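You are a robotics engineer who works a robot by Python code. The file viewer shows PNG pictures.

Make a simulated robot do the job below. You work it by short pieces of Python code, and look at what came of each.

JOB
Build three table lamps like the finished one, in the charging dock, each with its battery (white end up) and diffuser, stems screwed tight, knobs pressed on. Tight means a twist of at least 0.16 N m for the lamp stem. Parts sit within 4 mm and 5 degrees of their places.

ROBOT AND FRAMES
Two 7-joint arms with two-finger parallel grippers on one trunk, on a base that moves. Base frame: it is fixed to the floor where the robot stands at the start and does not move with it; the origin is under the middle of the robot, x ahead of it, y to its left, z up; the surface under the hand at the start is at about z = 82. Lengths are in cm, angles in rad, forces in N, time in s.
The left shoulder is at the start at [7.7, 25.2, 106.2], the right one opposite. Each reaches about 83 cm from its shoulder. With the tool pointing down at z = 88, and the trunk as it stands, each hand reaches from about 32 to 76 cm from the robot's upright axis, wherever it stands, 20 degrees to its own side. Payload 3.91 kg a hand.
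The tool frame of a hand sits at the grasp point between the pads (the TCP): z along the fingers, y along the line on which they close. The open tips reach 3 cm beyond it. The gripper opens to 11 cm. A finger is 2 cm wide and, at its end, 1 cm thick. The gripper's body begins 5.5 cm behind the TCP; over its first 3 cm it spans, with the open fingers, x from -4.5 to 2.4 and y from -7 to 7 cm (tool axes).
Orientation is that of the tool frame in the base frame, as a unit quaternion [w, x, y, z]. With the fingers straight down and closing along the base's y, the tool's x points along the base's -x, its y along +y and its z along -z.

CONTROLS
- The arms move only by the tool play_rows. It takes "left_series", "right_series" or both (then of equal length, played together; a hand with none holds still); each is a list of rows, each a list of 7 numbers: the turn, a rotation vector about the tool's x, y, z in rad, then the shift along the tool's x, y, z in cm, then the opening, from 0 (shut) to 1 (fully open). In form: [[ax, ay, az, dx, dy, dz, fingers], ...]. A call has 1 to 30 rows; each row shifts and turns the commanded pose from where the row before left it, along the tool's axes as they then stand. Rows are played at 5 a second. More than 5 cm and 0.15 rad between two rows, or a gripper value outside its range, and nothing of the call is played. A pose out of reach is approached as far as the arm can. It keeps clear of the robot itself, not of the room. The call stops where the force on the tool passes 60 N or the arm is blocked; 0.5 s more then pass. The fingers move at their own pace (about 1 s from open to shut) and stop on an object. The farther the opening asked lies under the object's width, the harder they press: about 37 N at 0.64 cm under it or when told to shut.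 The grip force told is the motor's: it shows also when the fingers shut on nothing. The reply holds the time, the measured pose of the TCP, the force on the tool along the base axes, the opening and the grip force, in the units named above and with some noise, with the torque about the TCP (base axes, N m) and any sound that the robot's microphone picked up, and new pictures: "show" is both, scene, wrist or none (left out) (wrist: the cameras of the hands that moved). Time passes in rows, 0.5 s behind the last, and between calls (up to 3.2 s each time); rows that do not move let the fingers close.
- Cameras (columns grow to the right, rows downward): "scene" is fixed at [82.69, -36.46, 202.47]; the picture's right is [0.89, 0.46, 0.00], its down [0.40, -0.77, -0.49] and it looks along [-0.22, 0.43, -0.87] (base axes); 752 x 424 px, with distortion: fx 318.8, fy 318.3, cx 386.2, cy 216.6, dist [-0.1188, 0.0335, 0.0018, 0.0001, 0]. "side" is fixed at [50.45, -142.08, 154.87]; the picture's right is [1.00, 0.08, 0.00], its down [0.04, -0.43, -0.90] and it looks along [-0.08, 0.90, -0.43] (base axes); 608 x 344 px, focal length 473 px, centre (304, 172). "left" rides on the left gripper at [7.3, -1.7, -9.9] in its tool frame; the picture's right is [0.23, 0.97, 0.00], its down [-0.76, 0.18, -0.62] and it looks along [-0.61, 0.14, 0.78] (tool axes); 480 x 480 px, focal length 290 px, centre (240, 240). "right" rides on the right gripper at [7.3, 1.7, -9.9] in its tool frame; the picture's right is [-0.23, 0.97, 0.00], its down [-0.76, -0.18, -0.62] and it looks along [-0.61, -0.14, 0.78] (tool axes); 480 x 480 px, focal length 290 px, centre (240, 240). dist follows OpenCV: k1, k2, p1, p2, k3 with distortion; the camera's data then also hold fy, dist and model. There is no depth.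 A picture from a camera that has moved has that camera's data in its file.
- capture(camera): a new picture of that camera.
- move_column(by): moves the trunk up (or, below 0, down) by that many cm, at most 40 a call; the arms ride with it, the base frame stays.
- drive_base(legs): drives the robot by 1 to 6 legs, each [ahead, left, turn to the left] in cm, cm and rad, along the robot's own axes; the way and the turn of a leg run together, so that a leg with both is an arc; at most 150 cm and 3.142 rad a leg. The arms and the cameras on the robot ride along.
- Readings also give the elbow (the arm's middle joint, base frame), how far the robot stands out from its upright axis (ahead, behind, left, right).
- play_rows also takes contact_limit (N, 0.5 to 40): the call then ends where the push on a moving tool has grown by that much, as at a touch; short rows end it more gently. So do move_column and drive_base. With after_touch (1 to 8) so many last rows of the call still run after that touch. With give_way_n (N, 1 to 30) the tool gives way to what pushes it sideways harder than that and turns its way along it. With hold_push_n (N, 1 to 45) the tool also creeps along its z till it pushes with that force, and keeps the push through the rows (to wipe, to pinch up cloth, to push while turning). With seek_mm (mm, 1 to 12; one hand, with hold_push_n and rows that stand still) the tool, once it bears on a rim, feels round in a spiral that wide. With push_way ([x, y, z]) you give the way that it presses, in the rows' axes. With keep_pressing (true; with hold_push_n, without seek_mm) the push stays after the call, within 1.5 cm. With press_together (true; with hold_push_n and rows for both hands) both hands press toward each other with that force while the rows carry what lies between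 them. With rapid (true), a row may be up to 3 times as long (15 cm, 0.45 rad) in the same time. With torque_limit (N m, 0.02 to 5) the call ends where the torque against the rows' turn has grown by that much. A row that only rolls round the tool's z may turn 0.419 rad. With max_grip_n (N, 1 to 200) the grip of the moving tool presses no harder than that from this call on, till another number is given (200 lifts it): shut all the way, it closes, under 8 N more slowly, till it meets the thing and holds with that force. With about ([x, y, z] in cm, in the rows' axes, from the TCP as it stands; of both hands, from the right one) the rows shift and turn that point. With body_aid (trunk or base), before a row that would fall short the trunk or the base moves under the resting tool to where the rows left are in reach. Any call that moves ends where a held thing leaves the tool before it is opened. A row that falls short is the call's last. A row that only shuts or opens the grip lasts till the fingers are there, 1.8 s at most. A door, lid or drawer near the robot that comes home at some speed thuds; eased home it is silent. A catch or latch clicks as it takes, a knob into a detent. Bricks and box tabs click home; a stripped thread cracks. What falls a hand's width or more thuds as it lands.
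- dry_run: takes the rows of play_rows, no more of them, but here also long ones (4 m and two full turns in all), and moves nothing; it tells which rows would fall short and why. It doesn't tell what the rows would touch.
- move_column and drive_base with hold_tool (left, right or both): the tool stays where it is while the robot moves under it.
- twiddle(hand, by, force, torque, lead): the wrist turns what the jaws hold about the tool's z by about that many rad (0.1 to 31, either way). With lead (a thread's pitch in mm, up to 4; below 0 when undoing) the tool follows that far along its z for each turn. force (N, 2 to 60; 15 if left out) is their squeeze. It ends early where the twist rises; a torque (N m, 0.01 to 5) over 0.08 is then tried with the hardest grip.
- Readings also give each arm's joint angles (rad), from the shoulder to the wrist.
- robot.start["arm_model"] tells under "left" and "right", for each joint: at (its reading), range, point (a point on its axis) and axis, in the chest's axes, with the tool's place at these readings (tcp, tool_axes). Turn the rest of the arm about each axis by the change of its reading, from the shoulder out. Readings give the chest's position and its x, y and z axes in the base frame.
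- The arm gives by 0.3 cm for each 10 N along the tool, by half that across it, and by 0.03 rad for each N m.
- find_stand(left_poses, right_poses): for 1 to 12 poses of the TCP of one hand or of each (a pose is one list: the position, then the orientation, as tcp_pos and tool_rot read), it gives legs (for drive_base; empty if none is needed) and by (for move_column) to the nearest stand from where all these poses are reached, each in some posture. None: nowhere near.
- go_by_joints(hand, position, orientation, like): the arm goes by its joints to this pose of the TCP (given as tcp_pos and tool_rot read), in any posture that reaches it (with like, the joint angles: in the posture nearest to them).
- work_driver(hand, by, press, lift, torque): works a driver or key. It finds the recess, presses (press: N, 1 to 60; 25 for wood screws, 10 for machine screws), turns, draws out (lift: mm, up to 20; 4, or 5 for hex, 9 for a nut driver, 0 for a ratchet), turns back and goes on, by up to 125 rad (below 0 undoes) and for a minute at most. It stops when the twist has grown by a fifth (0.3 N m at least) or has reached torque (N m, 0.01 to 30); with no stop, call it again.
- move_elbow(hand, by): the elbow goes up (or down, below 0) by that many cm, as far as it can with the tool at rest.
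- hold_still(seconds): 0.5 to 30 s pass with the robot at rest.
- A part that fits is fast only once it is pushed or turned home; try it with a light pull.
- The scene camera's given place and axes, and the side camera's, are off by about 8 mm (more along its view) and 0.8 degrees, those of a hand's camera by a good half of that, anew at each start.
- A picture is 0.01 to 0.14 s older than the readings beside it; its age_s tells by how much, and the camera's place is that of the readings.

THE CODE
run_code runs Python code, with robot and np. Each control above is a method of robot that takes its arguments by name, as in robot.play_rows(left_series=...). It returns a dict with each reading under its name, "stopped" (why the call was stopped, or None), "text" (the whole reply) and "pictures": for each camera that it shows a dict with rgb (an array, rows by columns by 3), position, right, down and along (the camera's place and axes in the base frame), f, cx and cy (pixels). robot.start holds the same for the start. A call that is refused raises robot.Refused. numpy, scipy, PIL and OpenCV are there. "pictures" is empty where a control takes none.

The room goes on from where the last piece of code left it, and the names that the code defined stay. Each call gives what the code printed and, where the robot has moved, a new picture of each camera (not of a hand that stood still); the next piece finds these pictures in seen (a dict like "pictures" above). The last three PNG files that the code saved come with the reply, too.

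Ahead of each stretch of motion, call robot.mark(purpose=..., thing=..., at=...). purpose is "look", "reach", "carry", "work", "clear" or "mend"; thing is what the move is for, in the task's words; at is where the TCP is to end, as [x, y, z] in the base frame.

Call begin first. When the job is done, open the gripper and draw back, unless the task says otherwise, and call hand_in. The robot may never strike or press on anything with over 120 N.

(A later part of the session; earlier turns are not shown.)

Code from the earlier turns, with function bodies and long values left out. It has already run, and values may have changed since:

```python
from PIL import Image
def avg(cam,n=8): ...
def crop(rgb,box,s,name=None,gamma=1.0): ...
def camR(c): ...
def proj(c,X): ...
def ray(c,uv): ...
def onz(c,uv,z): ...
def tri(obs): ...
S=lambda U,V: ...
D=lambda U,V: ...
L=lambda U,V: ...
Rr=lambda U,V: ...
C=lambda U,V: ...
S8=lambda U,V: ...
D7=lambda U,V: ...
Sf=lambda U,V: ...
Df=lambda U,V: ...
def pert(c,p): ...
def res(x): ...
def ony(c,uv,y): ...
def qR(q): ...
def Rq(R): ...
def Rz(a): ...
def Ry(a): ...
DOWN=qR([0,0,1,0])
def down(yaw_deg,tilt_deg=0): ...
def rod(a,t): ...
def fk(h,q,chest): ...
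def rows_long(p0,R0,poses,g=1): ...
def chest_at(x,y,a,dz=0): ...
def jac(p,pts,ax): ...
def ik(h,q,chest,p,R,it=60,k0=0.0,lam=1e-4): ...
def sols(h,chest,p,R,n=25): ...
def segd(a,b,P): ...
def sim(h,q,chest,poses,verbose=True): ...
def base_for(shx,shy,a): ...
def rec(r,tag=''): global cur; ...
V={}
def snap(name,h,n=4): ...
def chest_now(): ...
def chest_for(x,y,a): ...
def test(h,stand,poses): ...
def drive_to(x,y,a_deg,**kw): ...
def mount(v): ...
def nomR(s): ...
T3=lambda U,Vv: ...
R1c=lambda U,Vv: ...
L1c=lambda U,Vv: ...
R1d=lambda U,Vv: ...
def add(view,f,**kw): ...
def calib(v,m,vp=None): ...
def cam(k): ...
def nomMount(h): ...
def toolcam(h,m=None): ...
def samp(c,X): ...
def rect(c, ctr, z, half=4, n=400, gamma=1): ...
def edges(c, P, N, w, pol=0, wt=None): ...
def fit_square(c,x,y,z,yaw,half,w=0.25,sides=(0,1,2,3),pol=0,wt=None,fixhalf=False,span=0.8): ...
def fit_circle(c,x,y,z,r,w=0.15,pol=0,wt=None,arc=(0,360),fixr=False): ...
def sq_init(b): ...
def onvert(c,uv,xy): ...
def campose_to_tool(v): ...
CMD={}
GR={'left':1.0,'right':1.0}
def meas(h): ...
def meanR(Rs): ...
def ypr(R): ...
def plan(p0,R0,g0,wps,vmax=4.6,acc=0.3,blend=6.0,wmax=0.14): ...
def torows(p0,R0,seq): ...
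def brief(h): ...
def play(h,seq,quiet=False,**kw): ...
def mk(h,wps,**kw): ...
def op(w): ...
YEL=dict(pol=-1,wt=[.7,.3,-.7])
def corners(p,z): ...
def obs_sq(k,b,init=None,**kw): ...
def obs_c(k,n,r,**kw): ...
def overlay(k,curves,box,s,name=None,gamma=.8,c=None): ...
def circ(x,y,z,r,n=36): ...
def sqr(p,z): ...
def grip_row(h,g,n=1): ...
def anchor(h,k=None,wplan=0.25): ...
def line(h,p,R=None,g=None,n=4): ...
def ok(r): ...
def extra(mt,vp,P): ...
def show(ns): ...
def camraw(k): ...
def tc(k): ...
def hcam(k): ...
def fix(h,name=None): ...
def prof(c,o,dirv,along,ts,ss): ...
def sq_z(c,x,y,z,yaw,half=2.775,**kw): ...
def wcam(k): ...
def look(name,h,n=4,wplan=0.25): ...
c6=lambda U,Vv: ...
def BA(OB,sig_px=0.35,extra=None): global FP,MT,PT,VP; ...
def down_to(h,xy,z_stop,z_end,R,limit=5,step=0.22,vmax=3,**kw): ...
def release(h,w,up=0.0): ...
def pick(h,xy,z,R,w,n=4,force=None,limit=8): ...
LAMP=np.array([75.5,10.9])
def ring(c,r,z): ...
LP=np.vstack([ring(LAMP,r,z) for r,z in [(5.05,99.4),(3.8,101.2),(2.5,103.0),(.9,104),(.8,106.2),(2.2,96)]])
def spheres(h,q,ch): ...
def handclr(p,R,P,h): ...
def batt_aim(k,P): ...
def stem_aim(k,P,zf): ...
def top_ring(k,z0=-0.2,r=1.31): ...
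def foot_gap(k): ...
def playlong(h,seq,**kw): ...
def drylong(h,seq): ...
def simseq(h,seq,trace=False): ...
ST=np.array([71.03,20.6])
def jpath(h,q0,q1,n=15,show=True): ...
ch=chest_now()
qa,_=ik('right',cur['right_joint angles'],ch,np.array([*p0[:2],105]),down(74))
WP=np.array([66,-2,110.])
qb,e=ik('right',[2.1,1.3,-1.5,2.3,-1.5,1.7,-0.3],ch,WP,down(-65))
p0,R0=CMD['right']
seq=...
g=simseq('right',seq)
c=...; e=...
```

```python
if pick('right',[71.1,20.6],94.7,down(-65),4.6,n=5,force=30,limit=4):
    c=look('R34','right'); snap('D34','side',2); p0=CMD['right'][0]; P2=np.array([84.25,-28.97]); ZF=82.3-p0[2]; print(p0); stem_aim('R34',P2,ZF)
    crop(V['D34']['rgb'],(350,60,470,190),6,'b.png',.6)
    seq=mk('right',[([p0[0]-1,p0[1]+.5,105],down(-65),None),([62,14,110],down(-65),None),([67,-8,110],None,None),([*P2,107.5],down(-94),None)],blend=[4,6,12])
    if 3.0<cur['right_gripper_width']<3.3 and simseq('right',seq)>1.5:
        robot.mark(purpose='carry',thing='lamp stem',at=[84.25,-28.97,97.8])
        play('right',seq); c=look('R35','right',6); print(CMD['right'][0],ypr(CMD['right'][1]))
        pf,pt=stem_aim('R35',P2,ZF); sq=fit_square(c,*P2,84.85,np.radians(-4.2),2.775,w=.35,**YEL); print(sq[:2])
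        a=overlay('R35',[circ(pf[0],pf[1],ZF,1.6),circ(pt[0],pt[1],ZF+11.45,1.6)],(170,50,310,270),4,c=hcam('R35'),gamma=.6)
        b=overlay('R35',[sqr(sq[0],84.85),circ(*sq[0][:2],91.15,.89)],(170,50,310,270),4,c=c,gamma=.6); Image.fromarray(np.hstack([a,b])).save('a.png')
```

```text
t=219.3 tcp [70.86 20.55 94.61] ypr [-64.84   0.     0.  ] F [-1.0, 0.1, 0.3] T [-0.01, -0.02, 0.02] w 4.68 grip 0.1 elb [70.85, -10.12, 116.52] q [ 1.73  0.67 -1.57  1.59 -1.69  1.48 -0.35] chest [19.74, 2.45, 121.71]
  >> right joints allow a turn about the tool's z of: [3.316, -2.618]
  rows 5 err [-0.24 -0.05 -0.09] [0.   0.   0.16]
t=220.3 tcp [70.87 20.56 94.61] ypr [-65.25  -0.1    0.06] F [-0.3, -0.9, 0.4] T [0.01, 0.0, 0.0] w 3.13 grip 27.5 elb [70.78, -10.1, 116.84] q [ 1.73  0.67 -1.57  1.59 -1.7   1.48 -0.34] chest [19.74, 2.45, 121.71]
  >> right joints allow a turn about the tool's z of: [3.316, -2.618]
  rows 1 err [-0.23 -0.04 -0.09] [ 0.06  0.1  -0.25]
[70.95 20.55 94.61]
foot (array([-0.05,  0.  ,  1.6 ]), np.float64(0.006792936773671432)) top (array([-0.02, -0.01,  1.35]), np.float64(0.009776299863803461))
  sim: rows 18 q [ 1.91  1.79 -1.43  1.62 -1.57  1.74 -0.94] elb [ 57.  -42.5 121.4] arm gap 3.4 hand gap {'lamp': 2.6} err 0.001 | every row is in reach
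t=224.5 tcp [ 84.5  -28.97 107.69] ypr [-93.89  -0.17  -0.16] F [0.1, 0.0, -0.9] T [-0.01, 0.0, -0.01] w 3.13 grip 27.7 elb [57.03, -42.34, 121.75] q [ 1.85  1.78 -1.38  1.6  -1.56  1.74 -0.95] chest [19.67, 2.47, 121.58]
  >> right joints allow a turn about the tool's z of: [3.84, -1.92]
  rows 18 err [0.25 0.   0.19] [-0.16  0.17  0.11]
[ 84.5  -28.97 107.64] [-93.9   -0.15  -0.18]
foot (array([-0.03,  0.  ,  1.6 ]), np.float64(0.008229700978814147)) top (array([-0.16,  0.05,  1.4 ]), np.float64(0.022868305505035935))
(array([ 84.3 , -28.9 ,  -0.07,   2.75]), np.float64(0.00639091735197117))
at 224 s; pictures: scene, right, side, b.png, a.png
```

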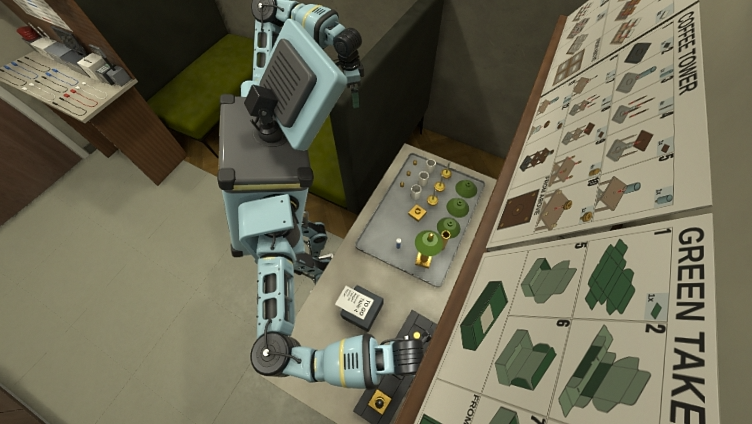

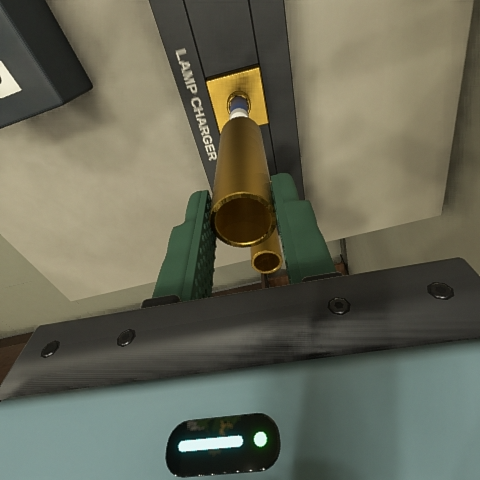

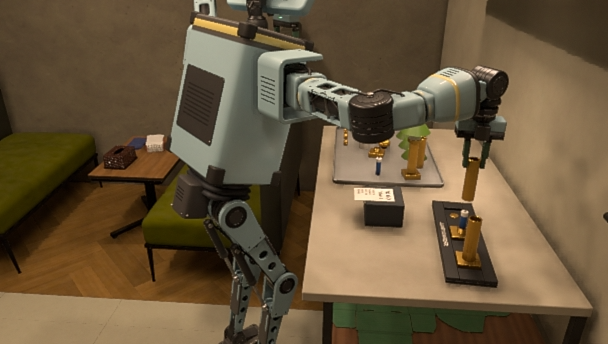

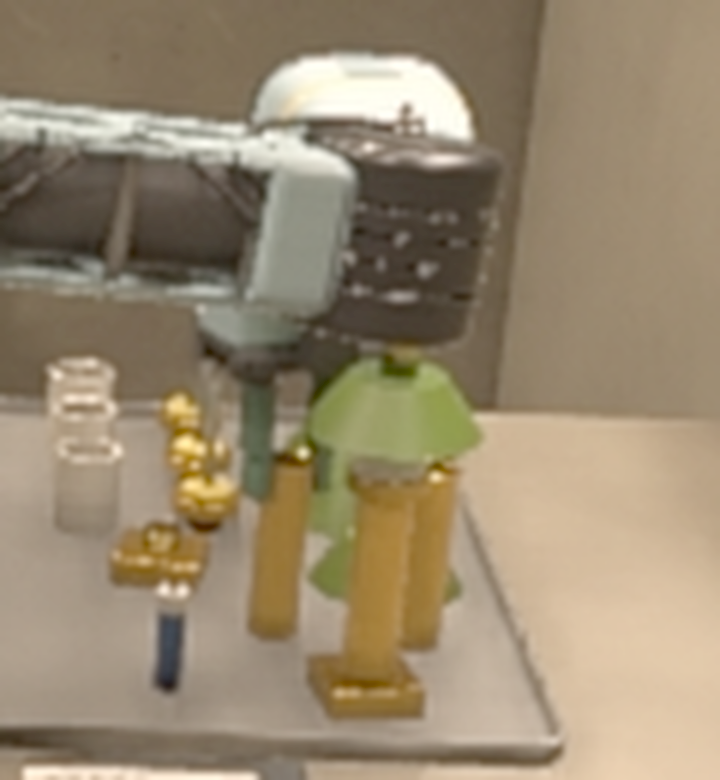

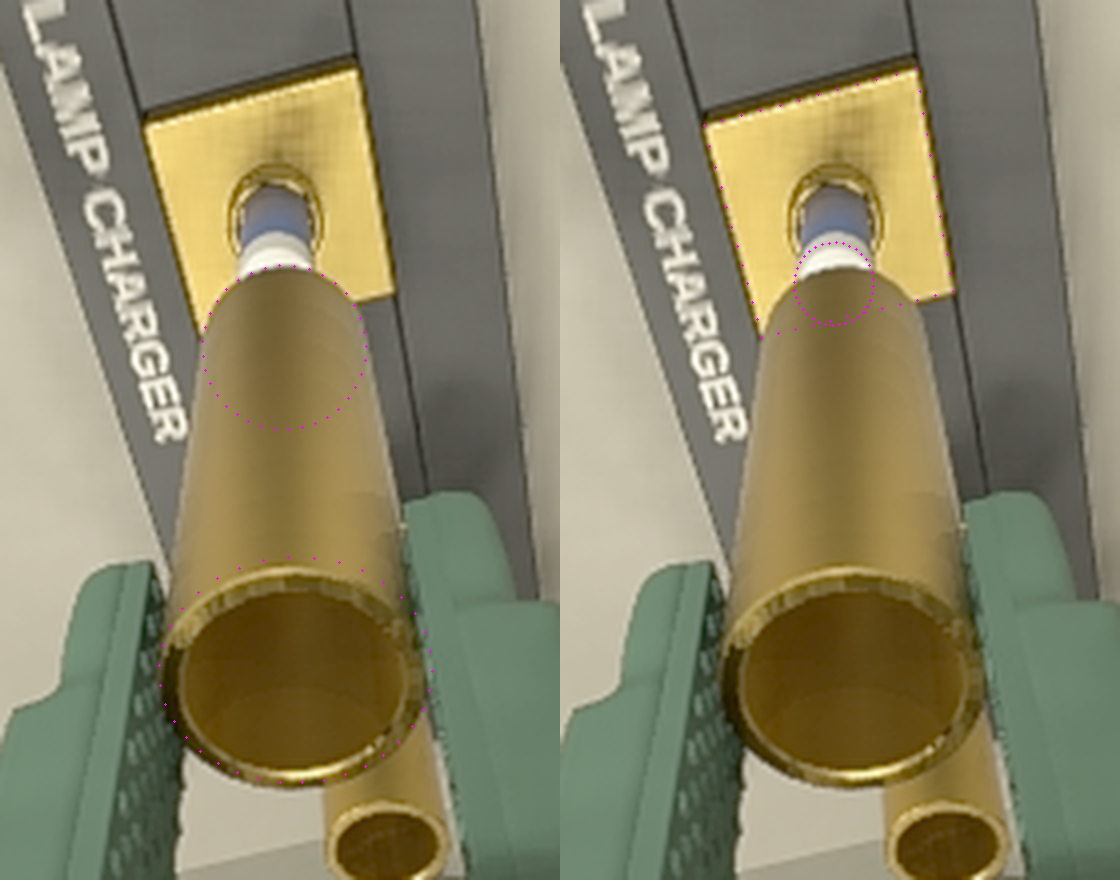

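```python
def place_stem(P,aim,ZF,k1,k2,R):
    zt=86.3-ZF; z0=CMD['right'][0][2]
    seq=line('right',[*aim,91.15-ZF+1.4],R,n=2)+[(np.array([*aim,z]),R,0.) for z in np.linspace(91.15-ZF,zt+.75,4)]
    r=play('right',seq,contact_limit=4,quiet=True)
    if not ok(r): brief('right'); return False
    c=look(k1,'right',6); p,Rn=CMD['right']; pf,pt=stem_aim(k1,P,ZF)
    sq=fit_square(c,*P,84.8,np.radians(-4.2),2.775,w=.35,**YEL)
    foot=p+Rn@DOWN.T@np.array([pf[0],pf[1],ZF]); d=sq[0][:2]-foot[:2]; print('tcp',p,'foot',foot,'base',sq[:2],'corr',d)
    if np.linalg.norm(d)>.4: return False
    r=play('right',[(np.array([*(p[:2]+d),z]),Rn,0.) for z in np.arange(p[2]-.1,zt-1.6,-0.2)],contact_limit=4)
    look(k2,'right',4); print('depth on neck',zt-CMD['right'][0][2]); print(foot_gap(k2))
    return zt-CMD['right'][0][2]>0.55
def screw(k,by=25):
    robot.mark(purpose='work',thing='lamp stem',at=[float(x) for x in CMD['right'][0]-[0,0,.45]])
    r=rec(robot.twiddle(hand='right',by=by,force=15,torque=0.23,lead=1.5),'twiddle'); brief('right')
    CMD['right']=meas('right'); GR['right']=op(cur['right_gripper_width']); look(k,'right',4); print(CMD['right'][0],ypr(CMD['right'][1]),foot_gap(k))
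if place_stem(P2,np.array([84.29,-28.98]),ZF,'R36','R37',down(-94)):
    screw('R38')
snap('D38','side',4); crop(V['D38']['rgb'],(430,180,510,280),9,'a.png',gamma=.6)
```

```text
foot (array([-0.06,  0.01,  1.6 ]), np.float64(0.01579269320180887)) top (array([-0.06, -0.01,  1.3 ]), np.float64(0.008216131936743865))
tcp [ 84.29 -28.93  99.68] foot [ 84.43 -28.8   87.38] base (array([ 84.4 , -28.85,  -0.07,   2.77]), np.float64(0.010510427869458994)) corr [-0.04 -0.05]
t=231.1 tcp [ 84.32 -28.95  97.81] ypr [-93.89   0.25   0.07] F [0.2, 0.6, 0.0] T [-0.05, 0.06, -0.01] w 3.13 grip 27.7 elb [57.0, -42.43, 121.15] q [ 1.87  1.79 -1.7   1.61 -1.58  1.43 -0.94] chest [19.54, 2.54, 122.0]
  >> right joints allow a turn about the tool's z of: [3.84, -1.92] | stopped in row 11 (right hand): the force on the tool changed by as much as was asked; the commanded pose now lies on the row's line, as far along as the tool got
  rows 13 err [0.06 0.03 0.63] [-0.26  0.35  0.04]
depth on neck 0.7977725895904371
(array([ -0.02,  -0.1 , -13.21,  89.87]), np.float64(0.6421231553560462), [np.float64(0.16157808436694387), np.float64(0.06099536572704339), np.float64(-0.03977213936737631)])
t=299.6 tcp [ 84.39 -28.94  97.35] ypr [110.62   0.06  -0.32] F [0.7, -0.2, 0.0] T [0.03, 0.01, -0.01] w 4.81 grip 0.0 elb [59.83, -37.3, 133.33] q [ 0.36  1.99 -0.74  1.61 -1.08  0.94  1.65] chest [19.54, 2.53, 122.0]
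  >> fingers rolled: 18.815 | strokes: 8 | stopped: the twist at the wrist rose to the torque asked for
[ 84.31 -28.98  97.36] [110.6    0.09  -0.32] (array([   0.33,   -0.04,  -12.82, -113.67]), np.float64(0.031546757374263046), [np.float64(0.008448313673125762), np.float64(-0.09867285346170238), np.float64(-0.2067597452043425)])
at 300 s; pictures: scene, right, side, a.png
```

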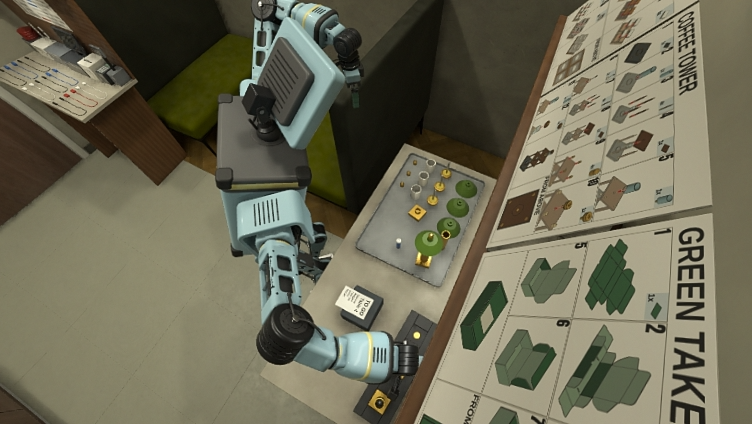

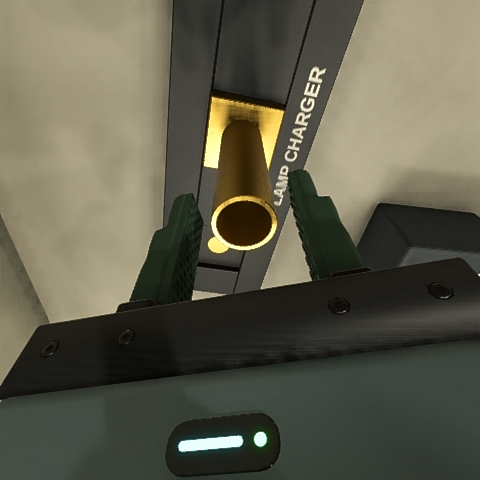

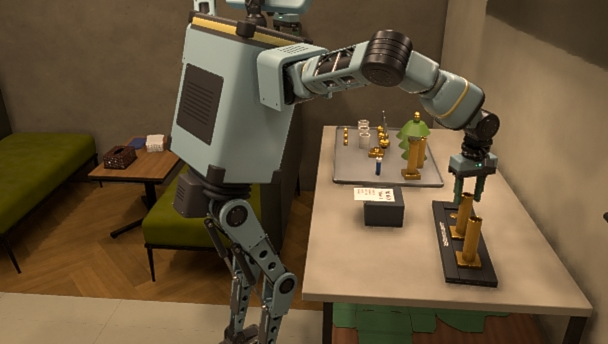

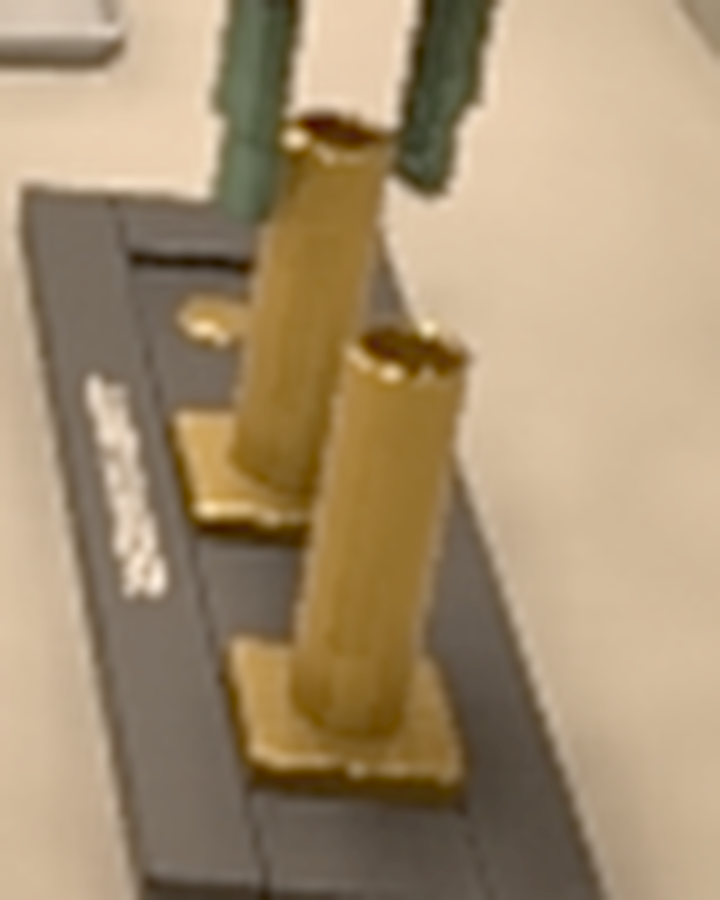

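```python
LP0=LP.copy(); P3=np.array([83.4,-41.33]); P2=np.array([84.3,-28.9]); P1=np.array([85.2,-16.45])
OBST={'lamp':LP0,'dock':np.vstack([ring(P,1.6,z) for P in (P2,P3) for z in (96.4,93,90)]),'tray':np.vstack([ring((79.66,19.6),1.6,93.8)]+[ring((68.1,y),.3,92.6) for y in (37.1,45.2,53.3)]+[ring((60.1,y),2.1,87.7) for y in (37.1,45.2,53.3)])}
LP=np.vstack(list(OBST.values()))
robot.mark(purpose='clear',thing='lamp stem',at=[84.3,-29,104])
p0,R0=CMD['right']
play('right',mk('right',[([p0[0],p0[1],104],down(150),None)],wmax=.148,acc=.5),quiet=True)
robot.mark(purpose='reach',thing='lamp base',at=[64.65,28.9,87.5])
r=rec(robot.move_elbow(hand='right',by=float(121.5-cur['right_elbow'][2])),'elbow'); brief('right'); fix('right')
B3=np.array([64.62,28.92])
seq=mk('right',[([67,-6,106],down(205),None),([62,14,105],down(245),None),([*B3,102],down(256.2),op(4.2)),([*B3,93],down(256.2),None)],blend=[12,6,5],wmax=0.148)
g=simseq('right',seq); simseq('right',seq+[(np.array([*B3,z]),down(256.2),.4) for z in (90,87.5)])
if g>2:
    playlong('right',seq); c=look('R39','right'); print(CMD['right'][0],ypr(CMD['right'][1]))
    p,e,_=fit_square(c,*B3,84.0,np.radians(-13.8),2.775,w=.35,**YEL); print(p*[1,1,57.3,1],e,sq_z(c,*B3,84.0,np.radians(-13.8),half=2.76))
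    overlay('R39',[sqr(p,84.0),circ(p[0],p[1],85.45,1.2)],(120,60,400,310),3,'a.png',c=c)
```

```text
t=304.2 tcp [ 84.35 -28.84 104.03] ypr [150.09  -0.25  -0.05] F [-0.6, 0.5, 0.3] T [-0.04, 0.01, -0.03] w 4.81 grip 0.0 elb [56.84, -42.36, 121.29] q [ 1.91  1.79 -1.56  1.61 -1.58  1.63  1.08] chest [19.65, 2.28, 122.33]
  sim: rows 19 q [ 1.72  0.39 -1.65  1.42 -1.68  1.42  0.45] elb [ 68.   -1.4 116.9] arm gap 5.3 hand gap {'lamp': 6.3, 'dock': 13.2, 'tray': 8.4} err 0.000 | every row is in reach
  sim: rows 21 q [ 1.64  0.36 -1.69  1.35 -1.74  1.34  0.42] elb [ 67.1  -0.9 114.1] arm gap 3.1 hand gap {'lamp': 6.3, 'dock': 13.2, 'tray': 3.7} err 0.000 | every row is in reach
t=308.4 tcp [64.6  28.73 93.02] ypr [-104.06    0.18    0.14] F [0.7, -0.3, -0.2] T [0.01, -0.01, 0.0] w 4.3 grip 0.1 elb [68.08, -1.37, 116.02] q [ 1.74  0.4  -1.63  1.45 -1.69  1.44  0.47] chest [19.76, 2.54, 121.73]
  >> right joints allow a turn about the tool's z of: [2.618, -3.316]
  rows 19 err [-0.02 -0.19  0.02] [ 0.14 -0.18 -0.26]
[64.62 28.84 93.02] [-104.01    0.13    0.06]
[ 64.4   28.75 -13.69   2.76] 0.008731874327859934 (array([ 64.4 ,  28.75,  84.01, -13.69]), np.float64(0.008746617629694864))
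at 308 s; pictures: scene, right, side, a.png
```

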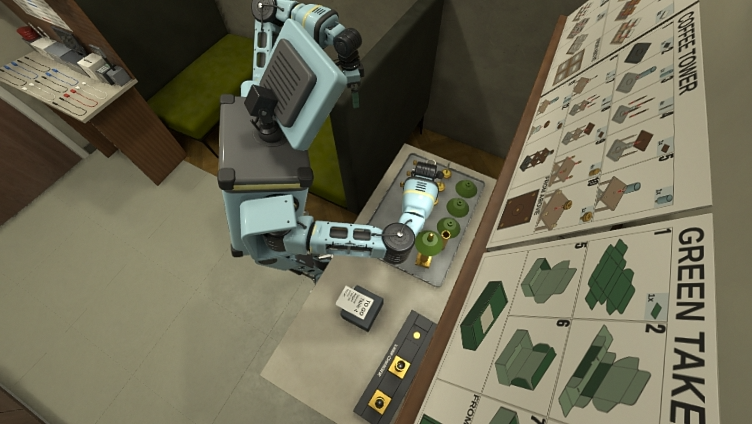

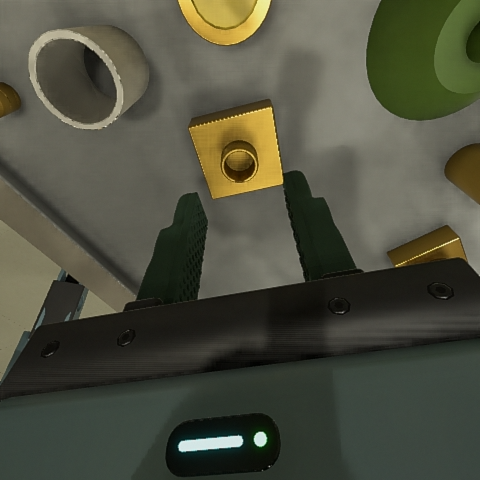

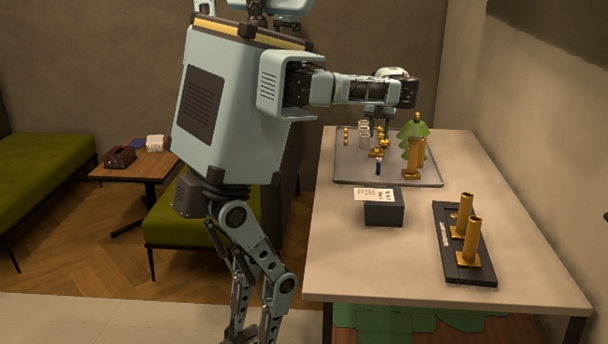

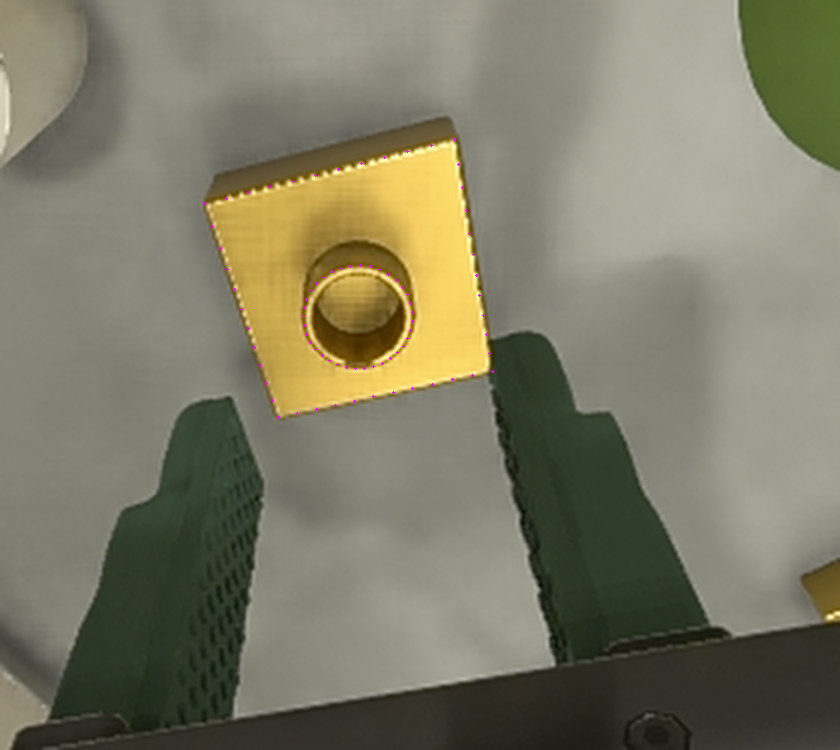

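```python
if pick('right',[64.4,28.78],87.5,down(-103.7),3.8,force=200):
    look('R40','right'); p0=CMD['right'][0]; print(sq_z(hcam('R40'),0,0,-3.5,0,half=2.76))
    seq=mk('right',[([p0[0],p0[1],101],down(-103.7),None),([61,13,103],None,None),([68,-6,103],None,None),([*P1,100.5],down(-94.1),None)],blend=[6,6,10])
    if 2.2<cur['right_gripper_width']<2.5 and simseq('right',seq)>2:
        robot.mark(purpose='carry',thing='lamp base',at=[85.2,-16.45,88.3])
        play('right',seq); c=look('R41','right',6); print(CMD['right'][0],ypr(CMD['right'][1]))
        print('disc',fit_circle(c,*P1,83.06,1.2,w=.35,**YEL)[:2]); print('held',sq_z(hcam('R41'),0,0,-3.5,0,half=2.76))
        Image.fromarray(rect(c,P1+[0,-3],83.9,12,960,.5)).save('a.png')
```

```text
t=311.2 tcp [64.54 28.82 87.49] ypr [-103.65    0.07   -0.09] F [-0.2, 0.5, 0.6] T [0.02, -0.01, -0.02] w 3.84 grip 0.1 elb [67.5, -1.05, 113.67] q [ 1.66  0.38 -1.66  1.38 -1.75  1.36  0.44] chest [19.74, 2.55, 121.73]
  >> right joints allow a turn about the tool's z of: [2.618, -3.316]
  rows 4 err [ 0.14  0.04 -0.01] [-0.09 -0.07  0.05]
t=311.8 tcp [64.53 28.83 87.49] ypr [-103.65    0.07   -0.09] F [-0.3, 1.3, 0.3] T [0.01, -0.02, 0.01] w 2.35 grip 36.7 elb [67.5, -1.05, 113.67] q [ 1.66  0.38 -1.66  1.38 -1.75  1.36  0.44] chest [19.74, 2.55, 121.73]
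  >> right joints allow a turn about the tool's z of: [2.618, -3.316]
  rows 1 err [ 0.13  0.05 -0.01] [-0.09 -0.07  0.05]
(array([-0.01, -0.04, -3.47, -0.31]), np.float64(0.017137238322723736))
  sim: rows 18 q [ 1.83  1.56 -1.57  1.68 -1.58  1.52 -0.65] elb [ 62.7 -37.5 121. ] arm gap 3.2 hand gap {'lamp': 5.4, 'dock': 12.1, 'tray': 5.1} err 0.001 | every row is in reach
t=315.9 tcp [ 85.31 -16.55 100.54] ypr [-93.89  -0.24   0.09] F [-0.1, 0.4, -2.9] T [-0.02, 0.01, 0.01] w 2.37 grip 37.0 elb [62.95, -37.63, 120.95] q [ 1.73  1.56 -1.46  1.68 -1.57  1.53 -0.66] chest [19.71, 2.47, 121.56]
  >> right joints allow a turn about the tool's z of: [3.665, -2.269]
  rows 18 err [ 0.11 -0.1   0.04] [0.09 0.24 0.21]
[ 85.26 -16.5  100.5 ] [-93.98  -0.12   0.07]
disc (array([ 85.12, -16.43,   1.18]), np.float64(0.009957079272367109))
held (array([-0.02, -0.01, -3.46, -0.36]), np.float64(0.007739760858794353))
at 316 s; pictures: scene, right, side, a.png
```

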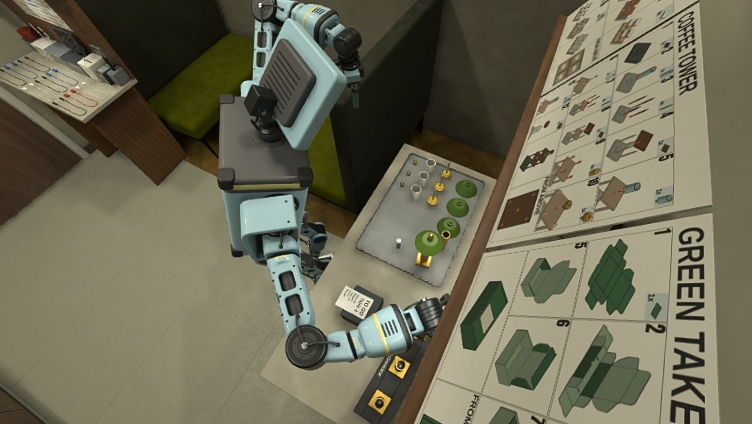

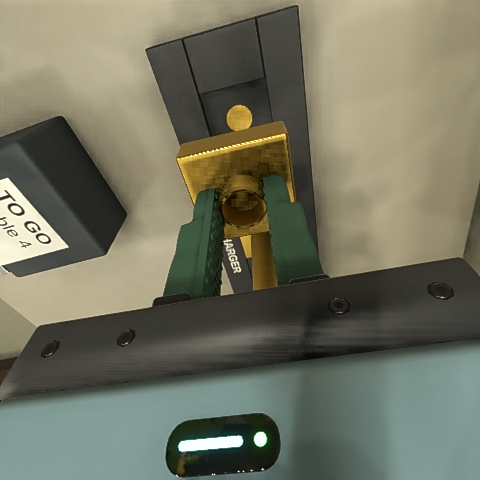

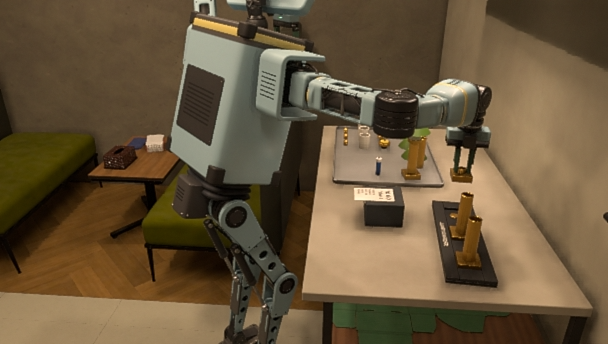

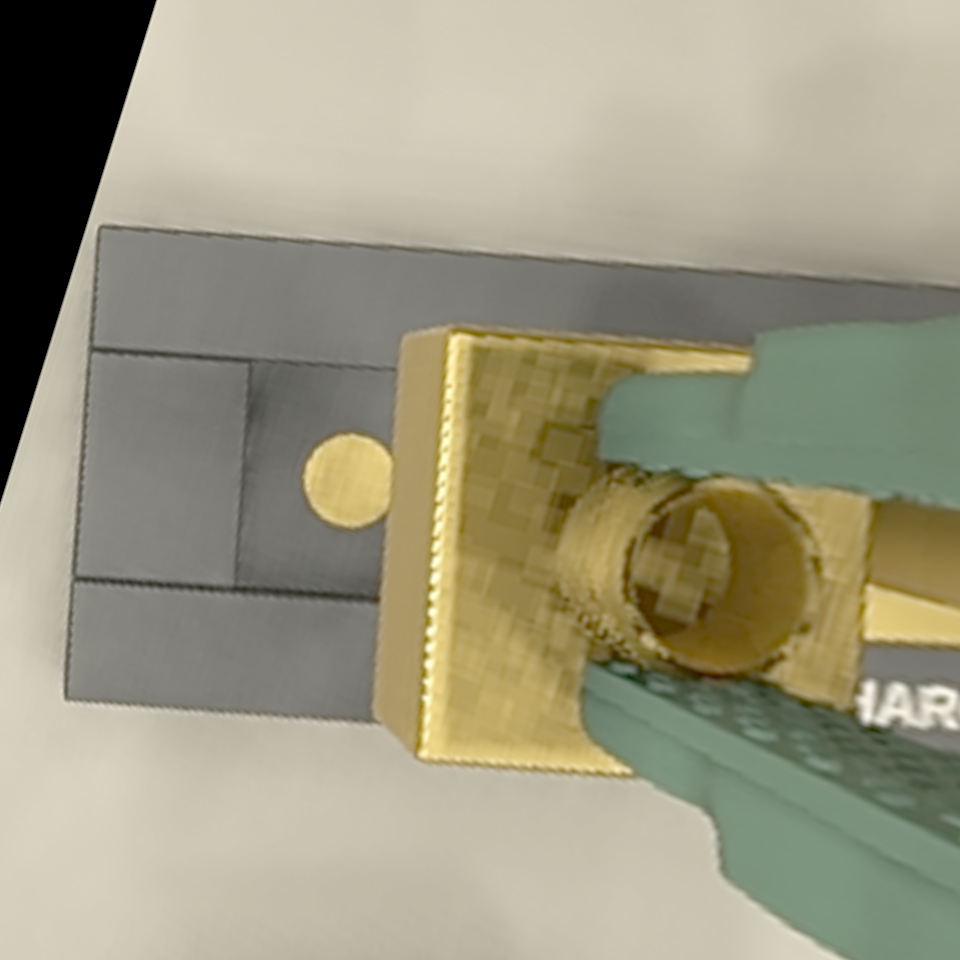

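```python
r=down_to('right',np.array([85.14,-16.44]),89.9,87.8,down(-93.85))
c=look('R42','right'); print(CMD['right'][0], sq_z(c,*P1,84.85,np.radians(-4.2),half=2.76))
crop(V['R42']['rgb'],(140,70,340,300),4,'b.png',.45)
if CMD['right'][0][2]<88.5:
    p0,R0=CMD['right']; BT=np.array([64.0,11.5])
    robot.mark(purpose='clear',thing='lamp base',at=[85.1,-16.4,99])
    play('right',release('right',3.8),quiet=True)
    seq=mk('right',[([p0[0],p0[1],101],down(-94),None),([66,-7,103],down(-45),None),([61,8,103],down(-3),op(3.4)),([*BT,100],down(0),None),([*BT,95],down(0),None)],blend=[7,10,5,4])
    g=simseq('right',seq); simseq('right',seq+[(np.array([*BT,z]),down(0),.4) for z in (92,89.3)])
    if g>2:
        robot.mark(purpose='reach',thing='battery',at=[64.0,11.5,89.3])
        play('right',seq); c=look('R43','right'); print(CMD['right'][0])
        p,e,_=fit_circle(c,*BT,88.58,.89,w=.3,pol=-1); print(p,e)
        simseq('right',line('right',[p[0],p[1],89.3],down(0),None,3))
```

```text
at [ 85.28 -16.27  89.76] [-93.92  -0.21   0.13] aim [ 85.14 -16.44]
t=320.1 tcp [ 85.12 -16.41  88.41] ypr [-93.89   0.49  -0.02] F [-0.6, 0.3, -1.6] T [-0.02, 0.03, 0.02] w 2.37 grip 37.5 elb [63.57, -35.86, 119.14] q [ 1.5   1.49 -1.57  1.6  -1.62  1.19 -0.65] chest [19.71, 2.48, 121.56]
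  >> right joints allow a turn about the tool's z of: [3.665, -2.269] | stopped in row 10 (right hand): the force on the tool changed by as much as was asked; the commanded pose now lies on the row's line, as far along as the tool got
  rows 10 err [-0.02  0.03  0.59] [-0.02 -0.49 -0.04]
[ 85.11 -16.49  88.38] (array([ 85.18, -16.4 ,  85.05,  -4.12]), np.float64(0.006207046927409365))
  sim: rows 19 q [ 1.62  0.92 -1.48  2.07 -1.77  1.54 -1.26] elb [ 70.7 -18.6 115.4] arm gap 5.5 hand gap {'lamp': 2.6, 'dock': 6.2, 'tray': 13.1} err 0.001 | every row is in reach
  sim: rows 21 q [ 1.53  0.89 -1.54  2.02 -1.88  1.45 -1.27] elb [ 70.2 -18.4 113. ] arm gap 2.6 hand gap {'lamp': 1.9, 'dock': 6.2, 'tray': 10.9} err 0.001 | every row is in reach
t=324.9 tcp [63.96 11.43 95.08] ypr [-0.   -0.23 -0.46] F [-0.1, 0.4, -0.5] T [0.0, -0.02, 0.02] w 3.43 grip 0.1 elb [70.71, -18.64, 115.27] q [ 1.6   0.91 -1.46  2.07 -1.77  1.56 -1.26] chest [19.76, 2.44, 121.74]
  >> right joints allow a turn about the tool's z of: [4.363, -1.745]
  rows 19 err [-0.04 -0.07  0.08] [-0.46  0.23  0.  ]
[63.93 11.46 95.03]
[64.01 11.55  0.87] 0.005330391954051272
  sim: rows 3 q [ 1.51  0.89 -1.52  2.01 -1.89  1.46 -1.27] elb [ 70.2 -18.3 112.8] arm gap 2.5 hand gap {'lamp': 1.8, 'dock': 36.3, 'tray': 10.9} err 0.000 | every row is in reach
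at 325 s; pictures: scene, right, side, b.png
```

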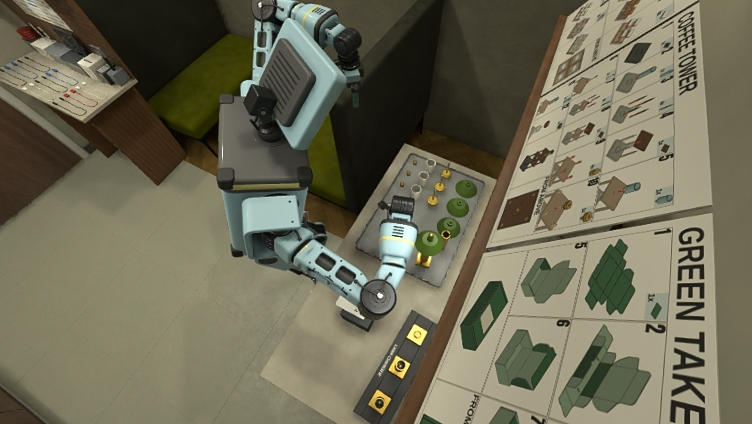

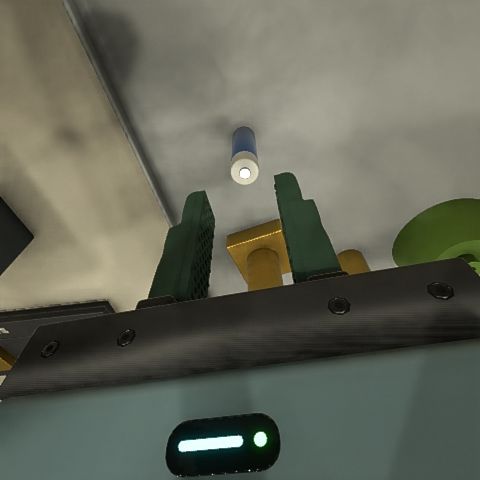

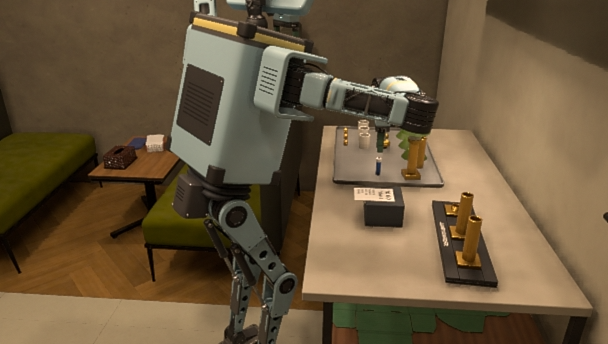

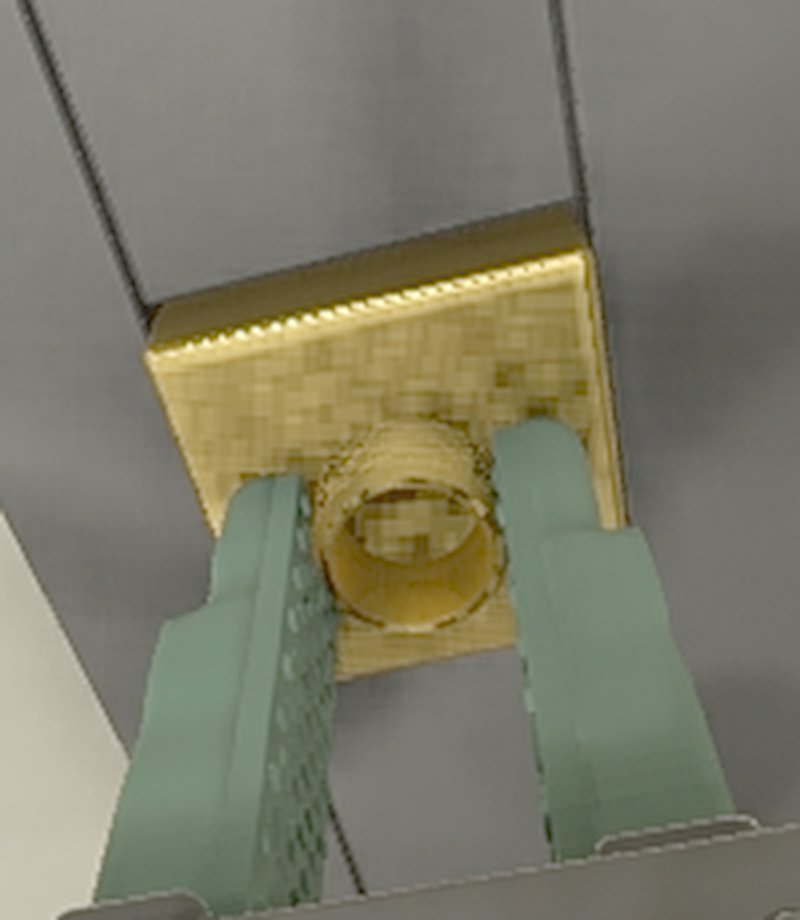

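```python
if pick('right',[64.0,11.55],89.3,down(0),3.0,force=20,limit=4):
    fix('right'); p0=CMD['right'][0]
    seq=mk('right',[([p0[0]-.5,p0[1],103],down(0),None),([63,0,103],down(-15),None),([70,-10,103],None,None),([*P1,98],down(-94),None)],blend=[4,6,8])
    if 1.6<cur['right_gripper_width']<1.9 and simseq('right',seq)>1.5:
        robot.mark(purpose='carry',thing='battery',at=[85.17,-16.42,91.9])
        play('right',seq); c=look('R44','right',6); print(CMD['right'][0],ypr(CMD['right'][1]))
        aim=batt_aim('R44',P1); print(sq_z(c,*P1,84.85,np.radians(-4.2),half=2.76))
        crop(V['R44']['rgb'],(160,80,330,300),4,'a.png',.6)
```

```text
t=327.5 tcp [63.92 11.5  89.36] ypr [0.11 0.11 0.11] F [-0.2, -0.2, 1.0] T [-0.03, -0.01, -0.04] w 3.06 grip 0.0 elb [69.97, -18.48, 113.2] q [ 1.52  0.9  -1.54  2.02 -1.89  1.45 -1.27] chest [19.63, 2.4, 121.65]
  >> right joints allow a turn about the tool's z of: [4.363, -1.745]
  rows 4 err [-0.08 -0.05  0.06] [ 0.11 -0.11  0.11]
t=328.5 tcp [63.91 11.51 89.35] ypr [0.11 0.11 0.11] F [0.1, 0.1, 0.4] T [-0.02, 0.01, 0.02] w 1.75 grip 17.7 elb [69.97, -18.48, 113.2] q [ 1.52  0.9  -1.54  2.02 -1.89  1.45 -1.27] chest [19.63, 2.4, 121.65]
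  >> right joints allow a turn about the tool's z of: [4.363, -1.745]
  rows 1 err [-0.09 -0.04  0.05] [ 0.11 -0.11  0.11]
  sim: rows 18 q [ 1.63  1.55 -1.43  1.67 -1.59  1.46 -0.65] elb [ 62.8 -37.4 120.5] arm gap 3.1 hand gap {'lamp': 1.9, 'dock': 10.0, 'tray': 11.3} err 0.000 | every row is in reach
t=332.6 tcp [ 85.14 -16.49  98.07] ypr [-94.13   0.08   0.08] F [-0.3, 0.5, -0.6] T [-0.01, 0.03, 0.03] w 1.75 grip 17.9 elb [62.67, -37.31, 120.74] q [ 1.53  1.56 -1.33  1.67 -1.59  1.45 -0.65] chest [19.62, 2.4, 121.65]
  >> right joints allow a turn about the tool's z of: [3.665, -2.269]
  rows 18 err [-0.06 -0.04  0.07] [ 0.08 -0.08 -0.13]
[ 85.15 -16.45  98.02] [-94.1    0.04   0.13]
foot (array([0.19, 0.  , 0.88]), np.float64(0.01202136829960393)) square (array([ 85.07, -16.48,  -0.07,   2.75]), np.float64(0.010313724518868916)) neck (array([ 85.09, -16.49,   1.03]), np.float64(0.007185097086946923)) aim [ 85.09 -16.3 ]
(array([ 85.06, -16.5 ,  84.78,  -4.1 ]), np.float64(0.010276910755080415))
at 333 s; pictures: scene, right, side, a.png
```

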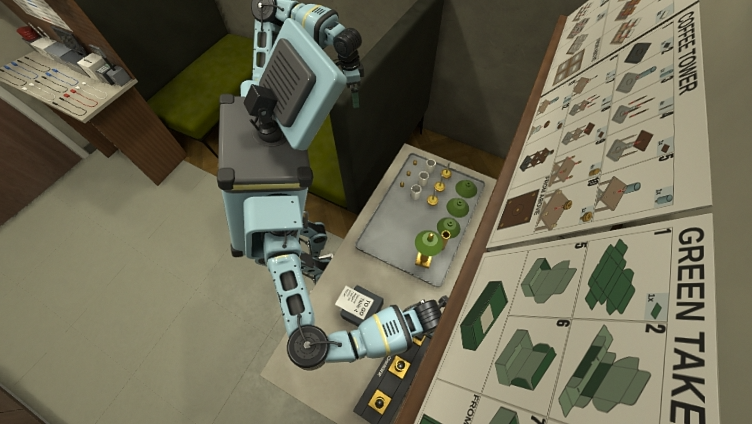

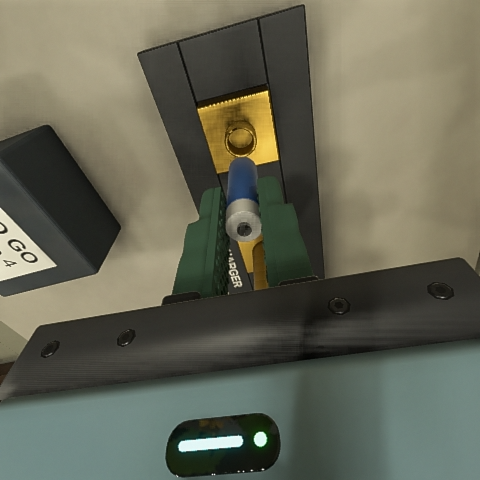

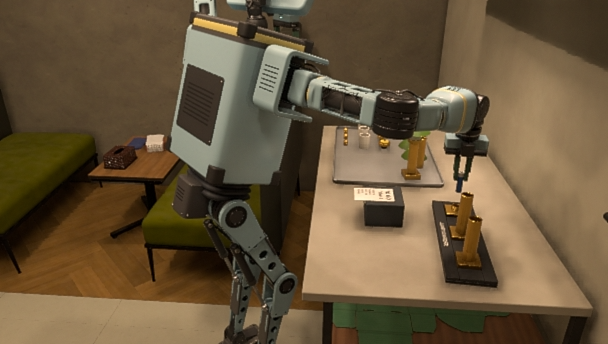

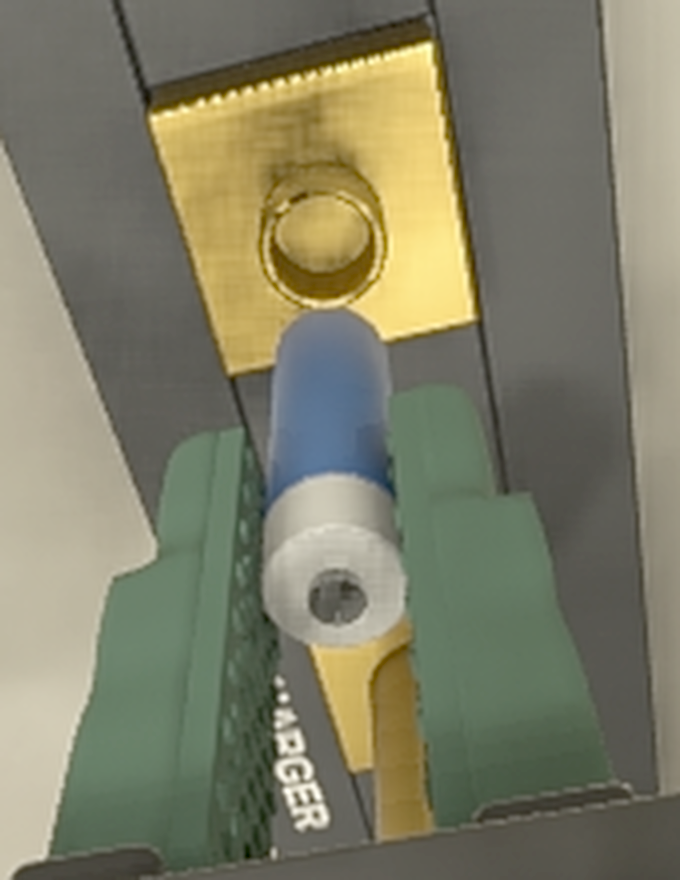

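```python
r=down_to('right',np.array([85.09,-16.31]),94.1,91.4,down(-94),limit=4,step=0.25,vmax=2)
c=look('R45','right'); print(CMD['right'][0])
crop(V['R45']['rgb'],(160,80,330,300),4,'a.png',.6)
OBST['lamp']=LP0=np.vstack([ring(LAMP,r_,z) for r_,z in [(5.05,99.3),(4.5,100),(4.1,100.5),(3.7,101),(3.1,101.8),(2.5,102.7),(.9,104),(.8,106.2),(2.2,96)]])
OBST['tray']=np.vstack([ring((68.1,y),.3,92.6) for y in (37.1,45.2,53.3)]+[ring((60.1,y),2.1,87.7) for y in (37.1,45.2,53.3)]); LP=np.vstack(list(OBST.values()))
if CMD['right'][0][2]<92.3:
    p0,R0=CMD['right']; ST=np.array([79.62,19.6])
    robot.mark(purpose='clear',thing='battery',at=[85.1,-16.3,102])
    play('right',release('right',3.4),quiet=True)
    seq=mk('right',[([p0[0],p0[1],106],down(-94),None),([81,-2,114],None,op(4.9)),([*ST,114],down(-115.6),None),([*ST,103],down(-115.6),None)],blend=[8,8,6])
    g=simseq('right',seq); print([ (p.round(1).tolist()) for p,_,_ in seq])
    if g>2:
        robot.mark(purpose='reach',thing='lamp stem',at=[79.62,19.6,95.0])
        play('right',seq); c=look('R46','right'); print(CMD['right'][0],ypr(CMD['right'][1]))
        p,e,_=fit_circle(c,*ST,93.77,1.32,w=.3,pol=1); print(p,e)
        simseq('right',line('right',[p[0],p[1],95],down(-115.6),None,5))
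```

```text
at [ 85.1  -16.33  94.07] [-94.02   0.01   0.14] aim [ 85.09 -16.31]
t=336.6 tcp [ 85.17 -16.24  92.08] ypr [-93.97   0.01   0.16] F [-0.8, -0.7, 0.6] T [0.01, 0.0, -0.01] w 1.74 grip 17.9 elb [63.6, -36.64, 119.64] q [ 1.43  1.52 -1.39  1.63 -1.61  1.29 -0.65] chest [19.62, 2.4, 121.65]
  >> right joints allow a turn about the tool's z of: [3.665, -2.269] | stopped in row 11 (right hand): the force on the tool changed by as much as was asked; the commanded pose now lies on the row's line, as far along as the tool got
  rows 11 err [0.08 0.07 0.58] [ 0.16 -0.01  0.03]
[ 85.14 -16.27  92.09]
  sim: rows 16 q [ 1.71  0.65 -1.25  1.32 -1.76  1.75  0.24] elb [ 70.6  -9.5 117.1] arm gap 7.6 hand gap {'lamp': 5.2, 'dock': 7.2, 'tray': 20.8} err 0.000 | every row is in reach
[[85.1, -16.3, 93.4], [85.1, -16.3, 96.1], [85.1, -16.1, 100.2], [84.7, -14.9, 104.4], [83.9, -12.2, 107.9], [82.9, -8.5, 110.3], [81.9, -4.6, 112.2], [81.1, -0.3, 113.4], [80.6, 4.1, 113.9], [80.3, 8.6, 114.0], [80.0, 13.1, 114.0], [79.8, 17.4, 113.1], [79.6, 19.5, 109.5], [79.6, 19.6, 106.2], [79.6, 19.6, 104.1], [79.6, 19.6, 103.0]]
t=340.7 tcp [ 79.55  19.69 102.73] ypr [-115.32    0.12   -0.19] F [-0.1, 0.1, -1.0] T [-0.03, -0.04, -0.03] w 4.89 grip 0.0 elb [70.99, -9.83, 119.76] q [ 1.83  0.67 -1.45  1.34 -1.64  1.65  0.27] chest [19.65, 2.42, 121.61]
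  >> right joints allow a turn about the tool's z of: [2.793, -3.142]
  rows 16 err [-0.07  0.09 -0.27] [-0.19 -0.12  0.28]
[ 79.58  19.62 102.83] [-115.48    0.16   -0.14]
[79.53 19.74  1.33] 0.009243316275517666
  sim: rows 5 q [ 1.71  0.65 -1.49  1.3  -1.7   1.51  0.25] elb [ 70.6  -9.7 116.3] arm gap 2.0 hand gap {'lamp': 1.2, 'dock': 42.0, 'tray': 15.5} err 0.001 | every row is in reach
at 341 s; pictures: scene, right, side, a.png
```

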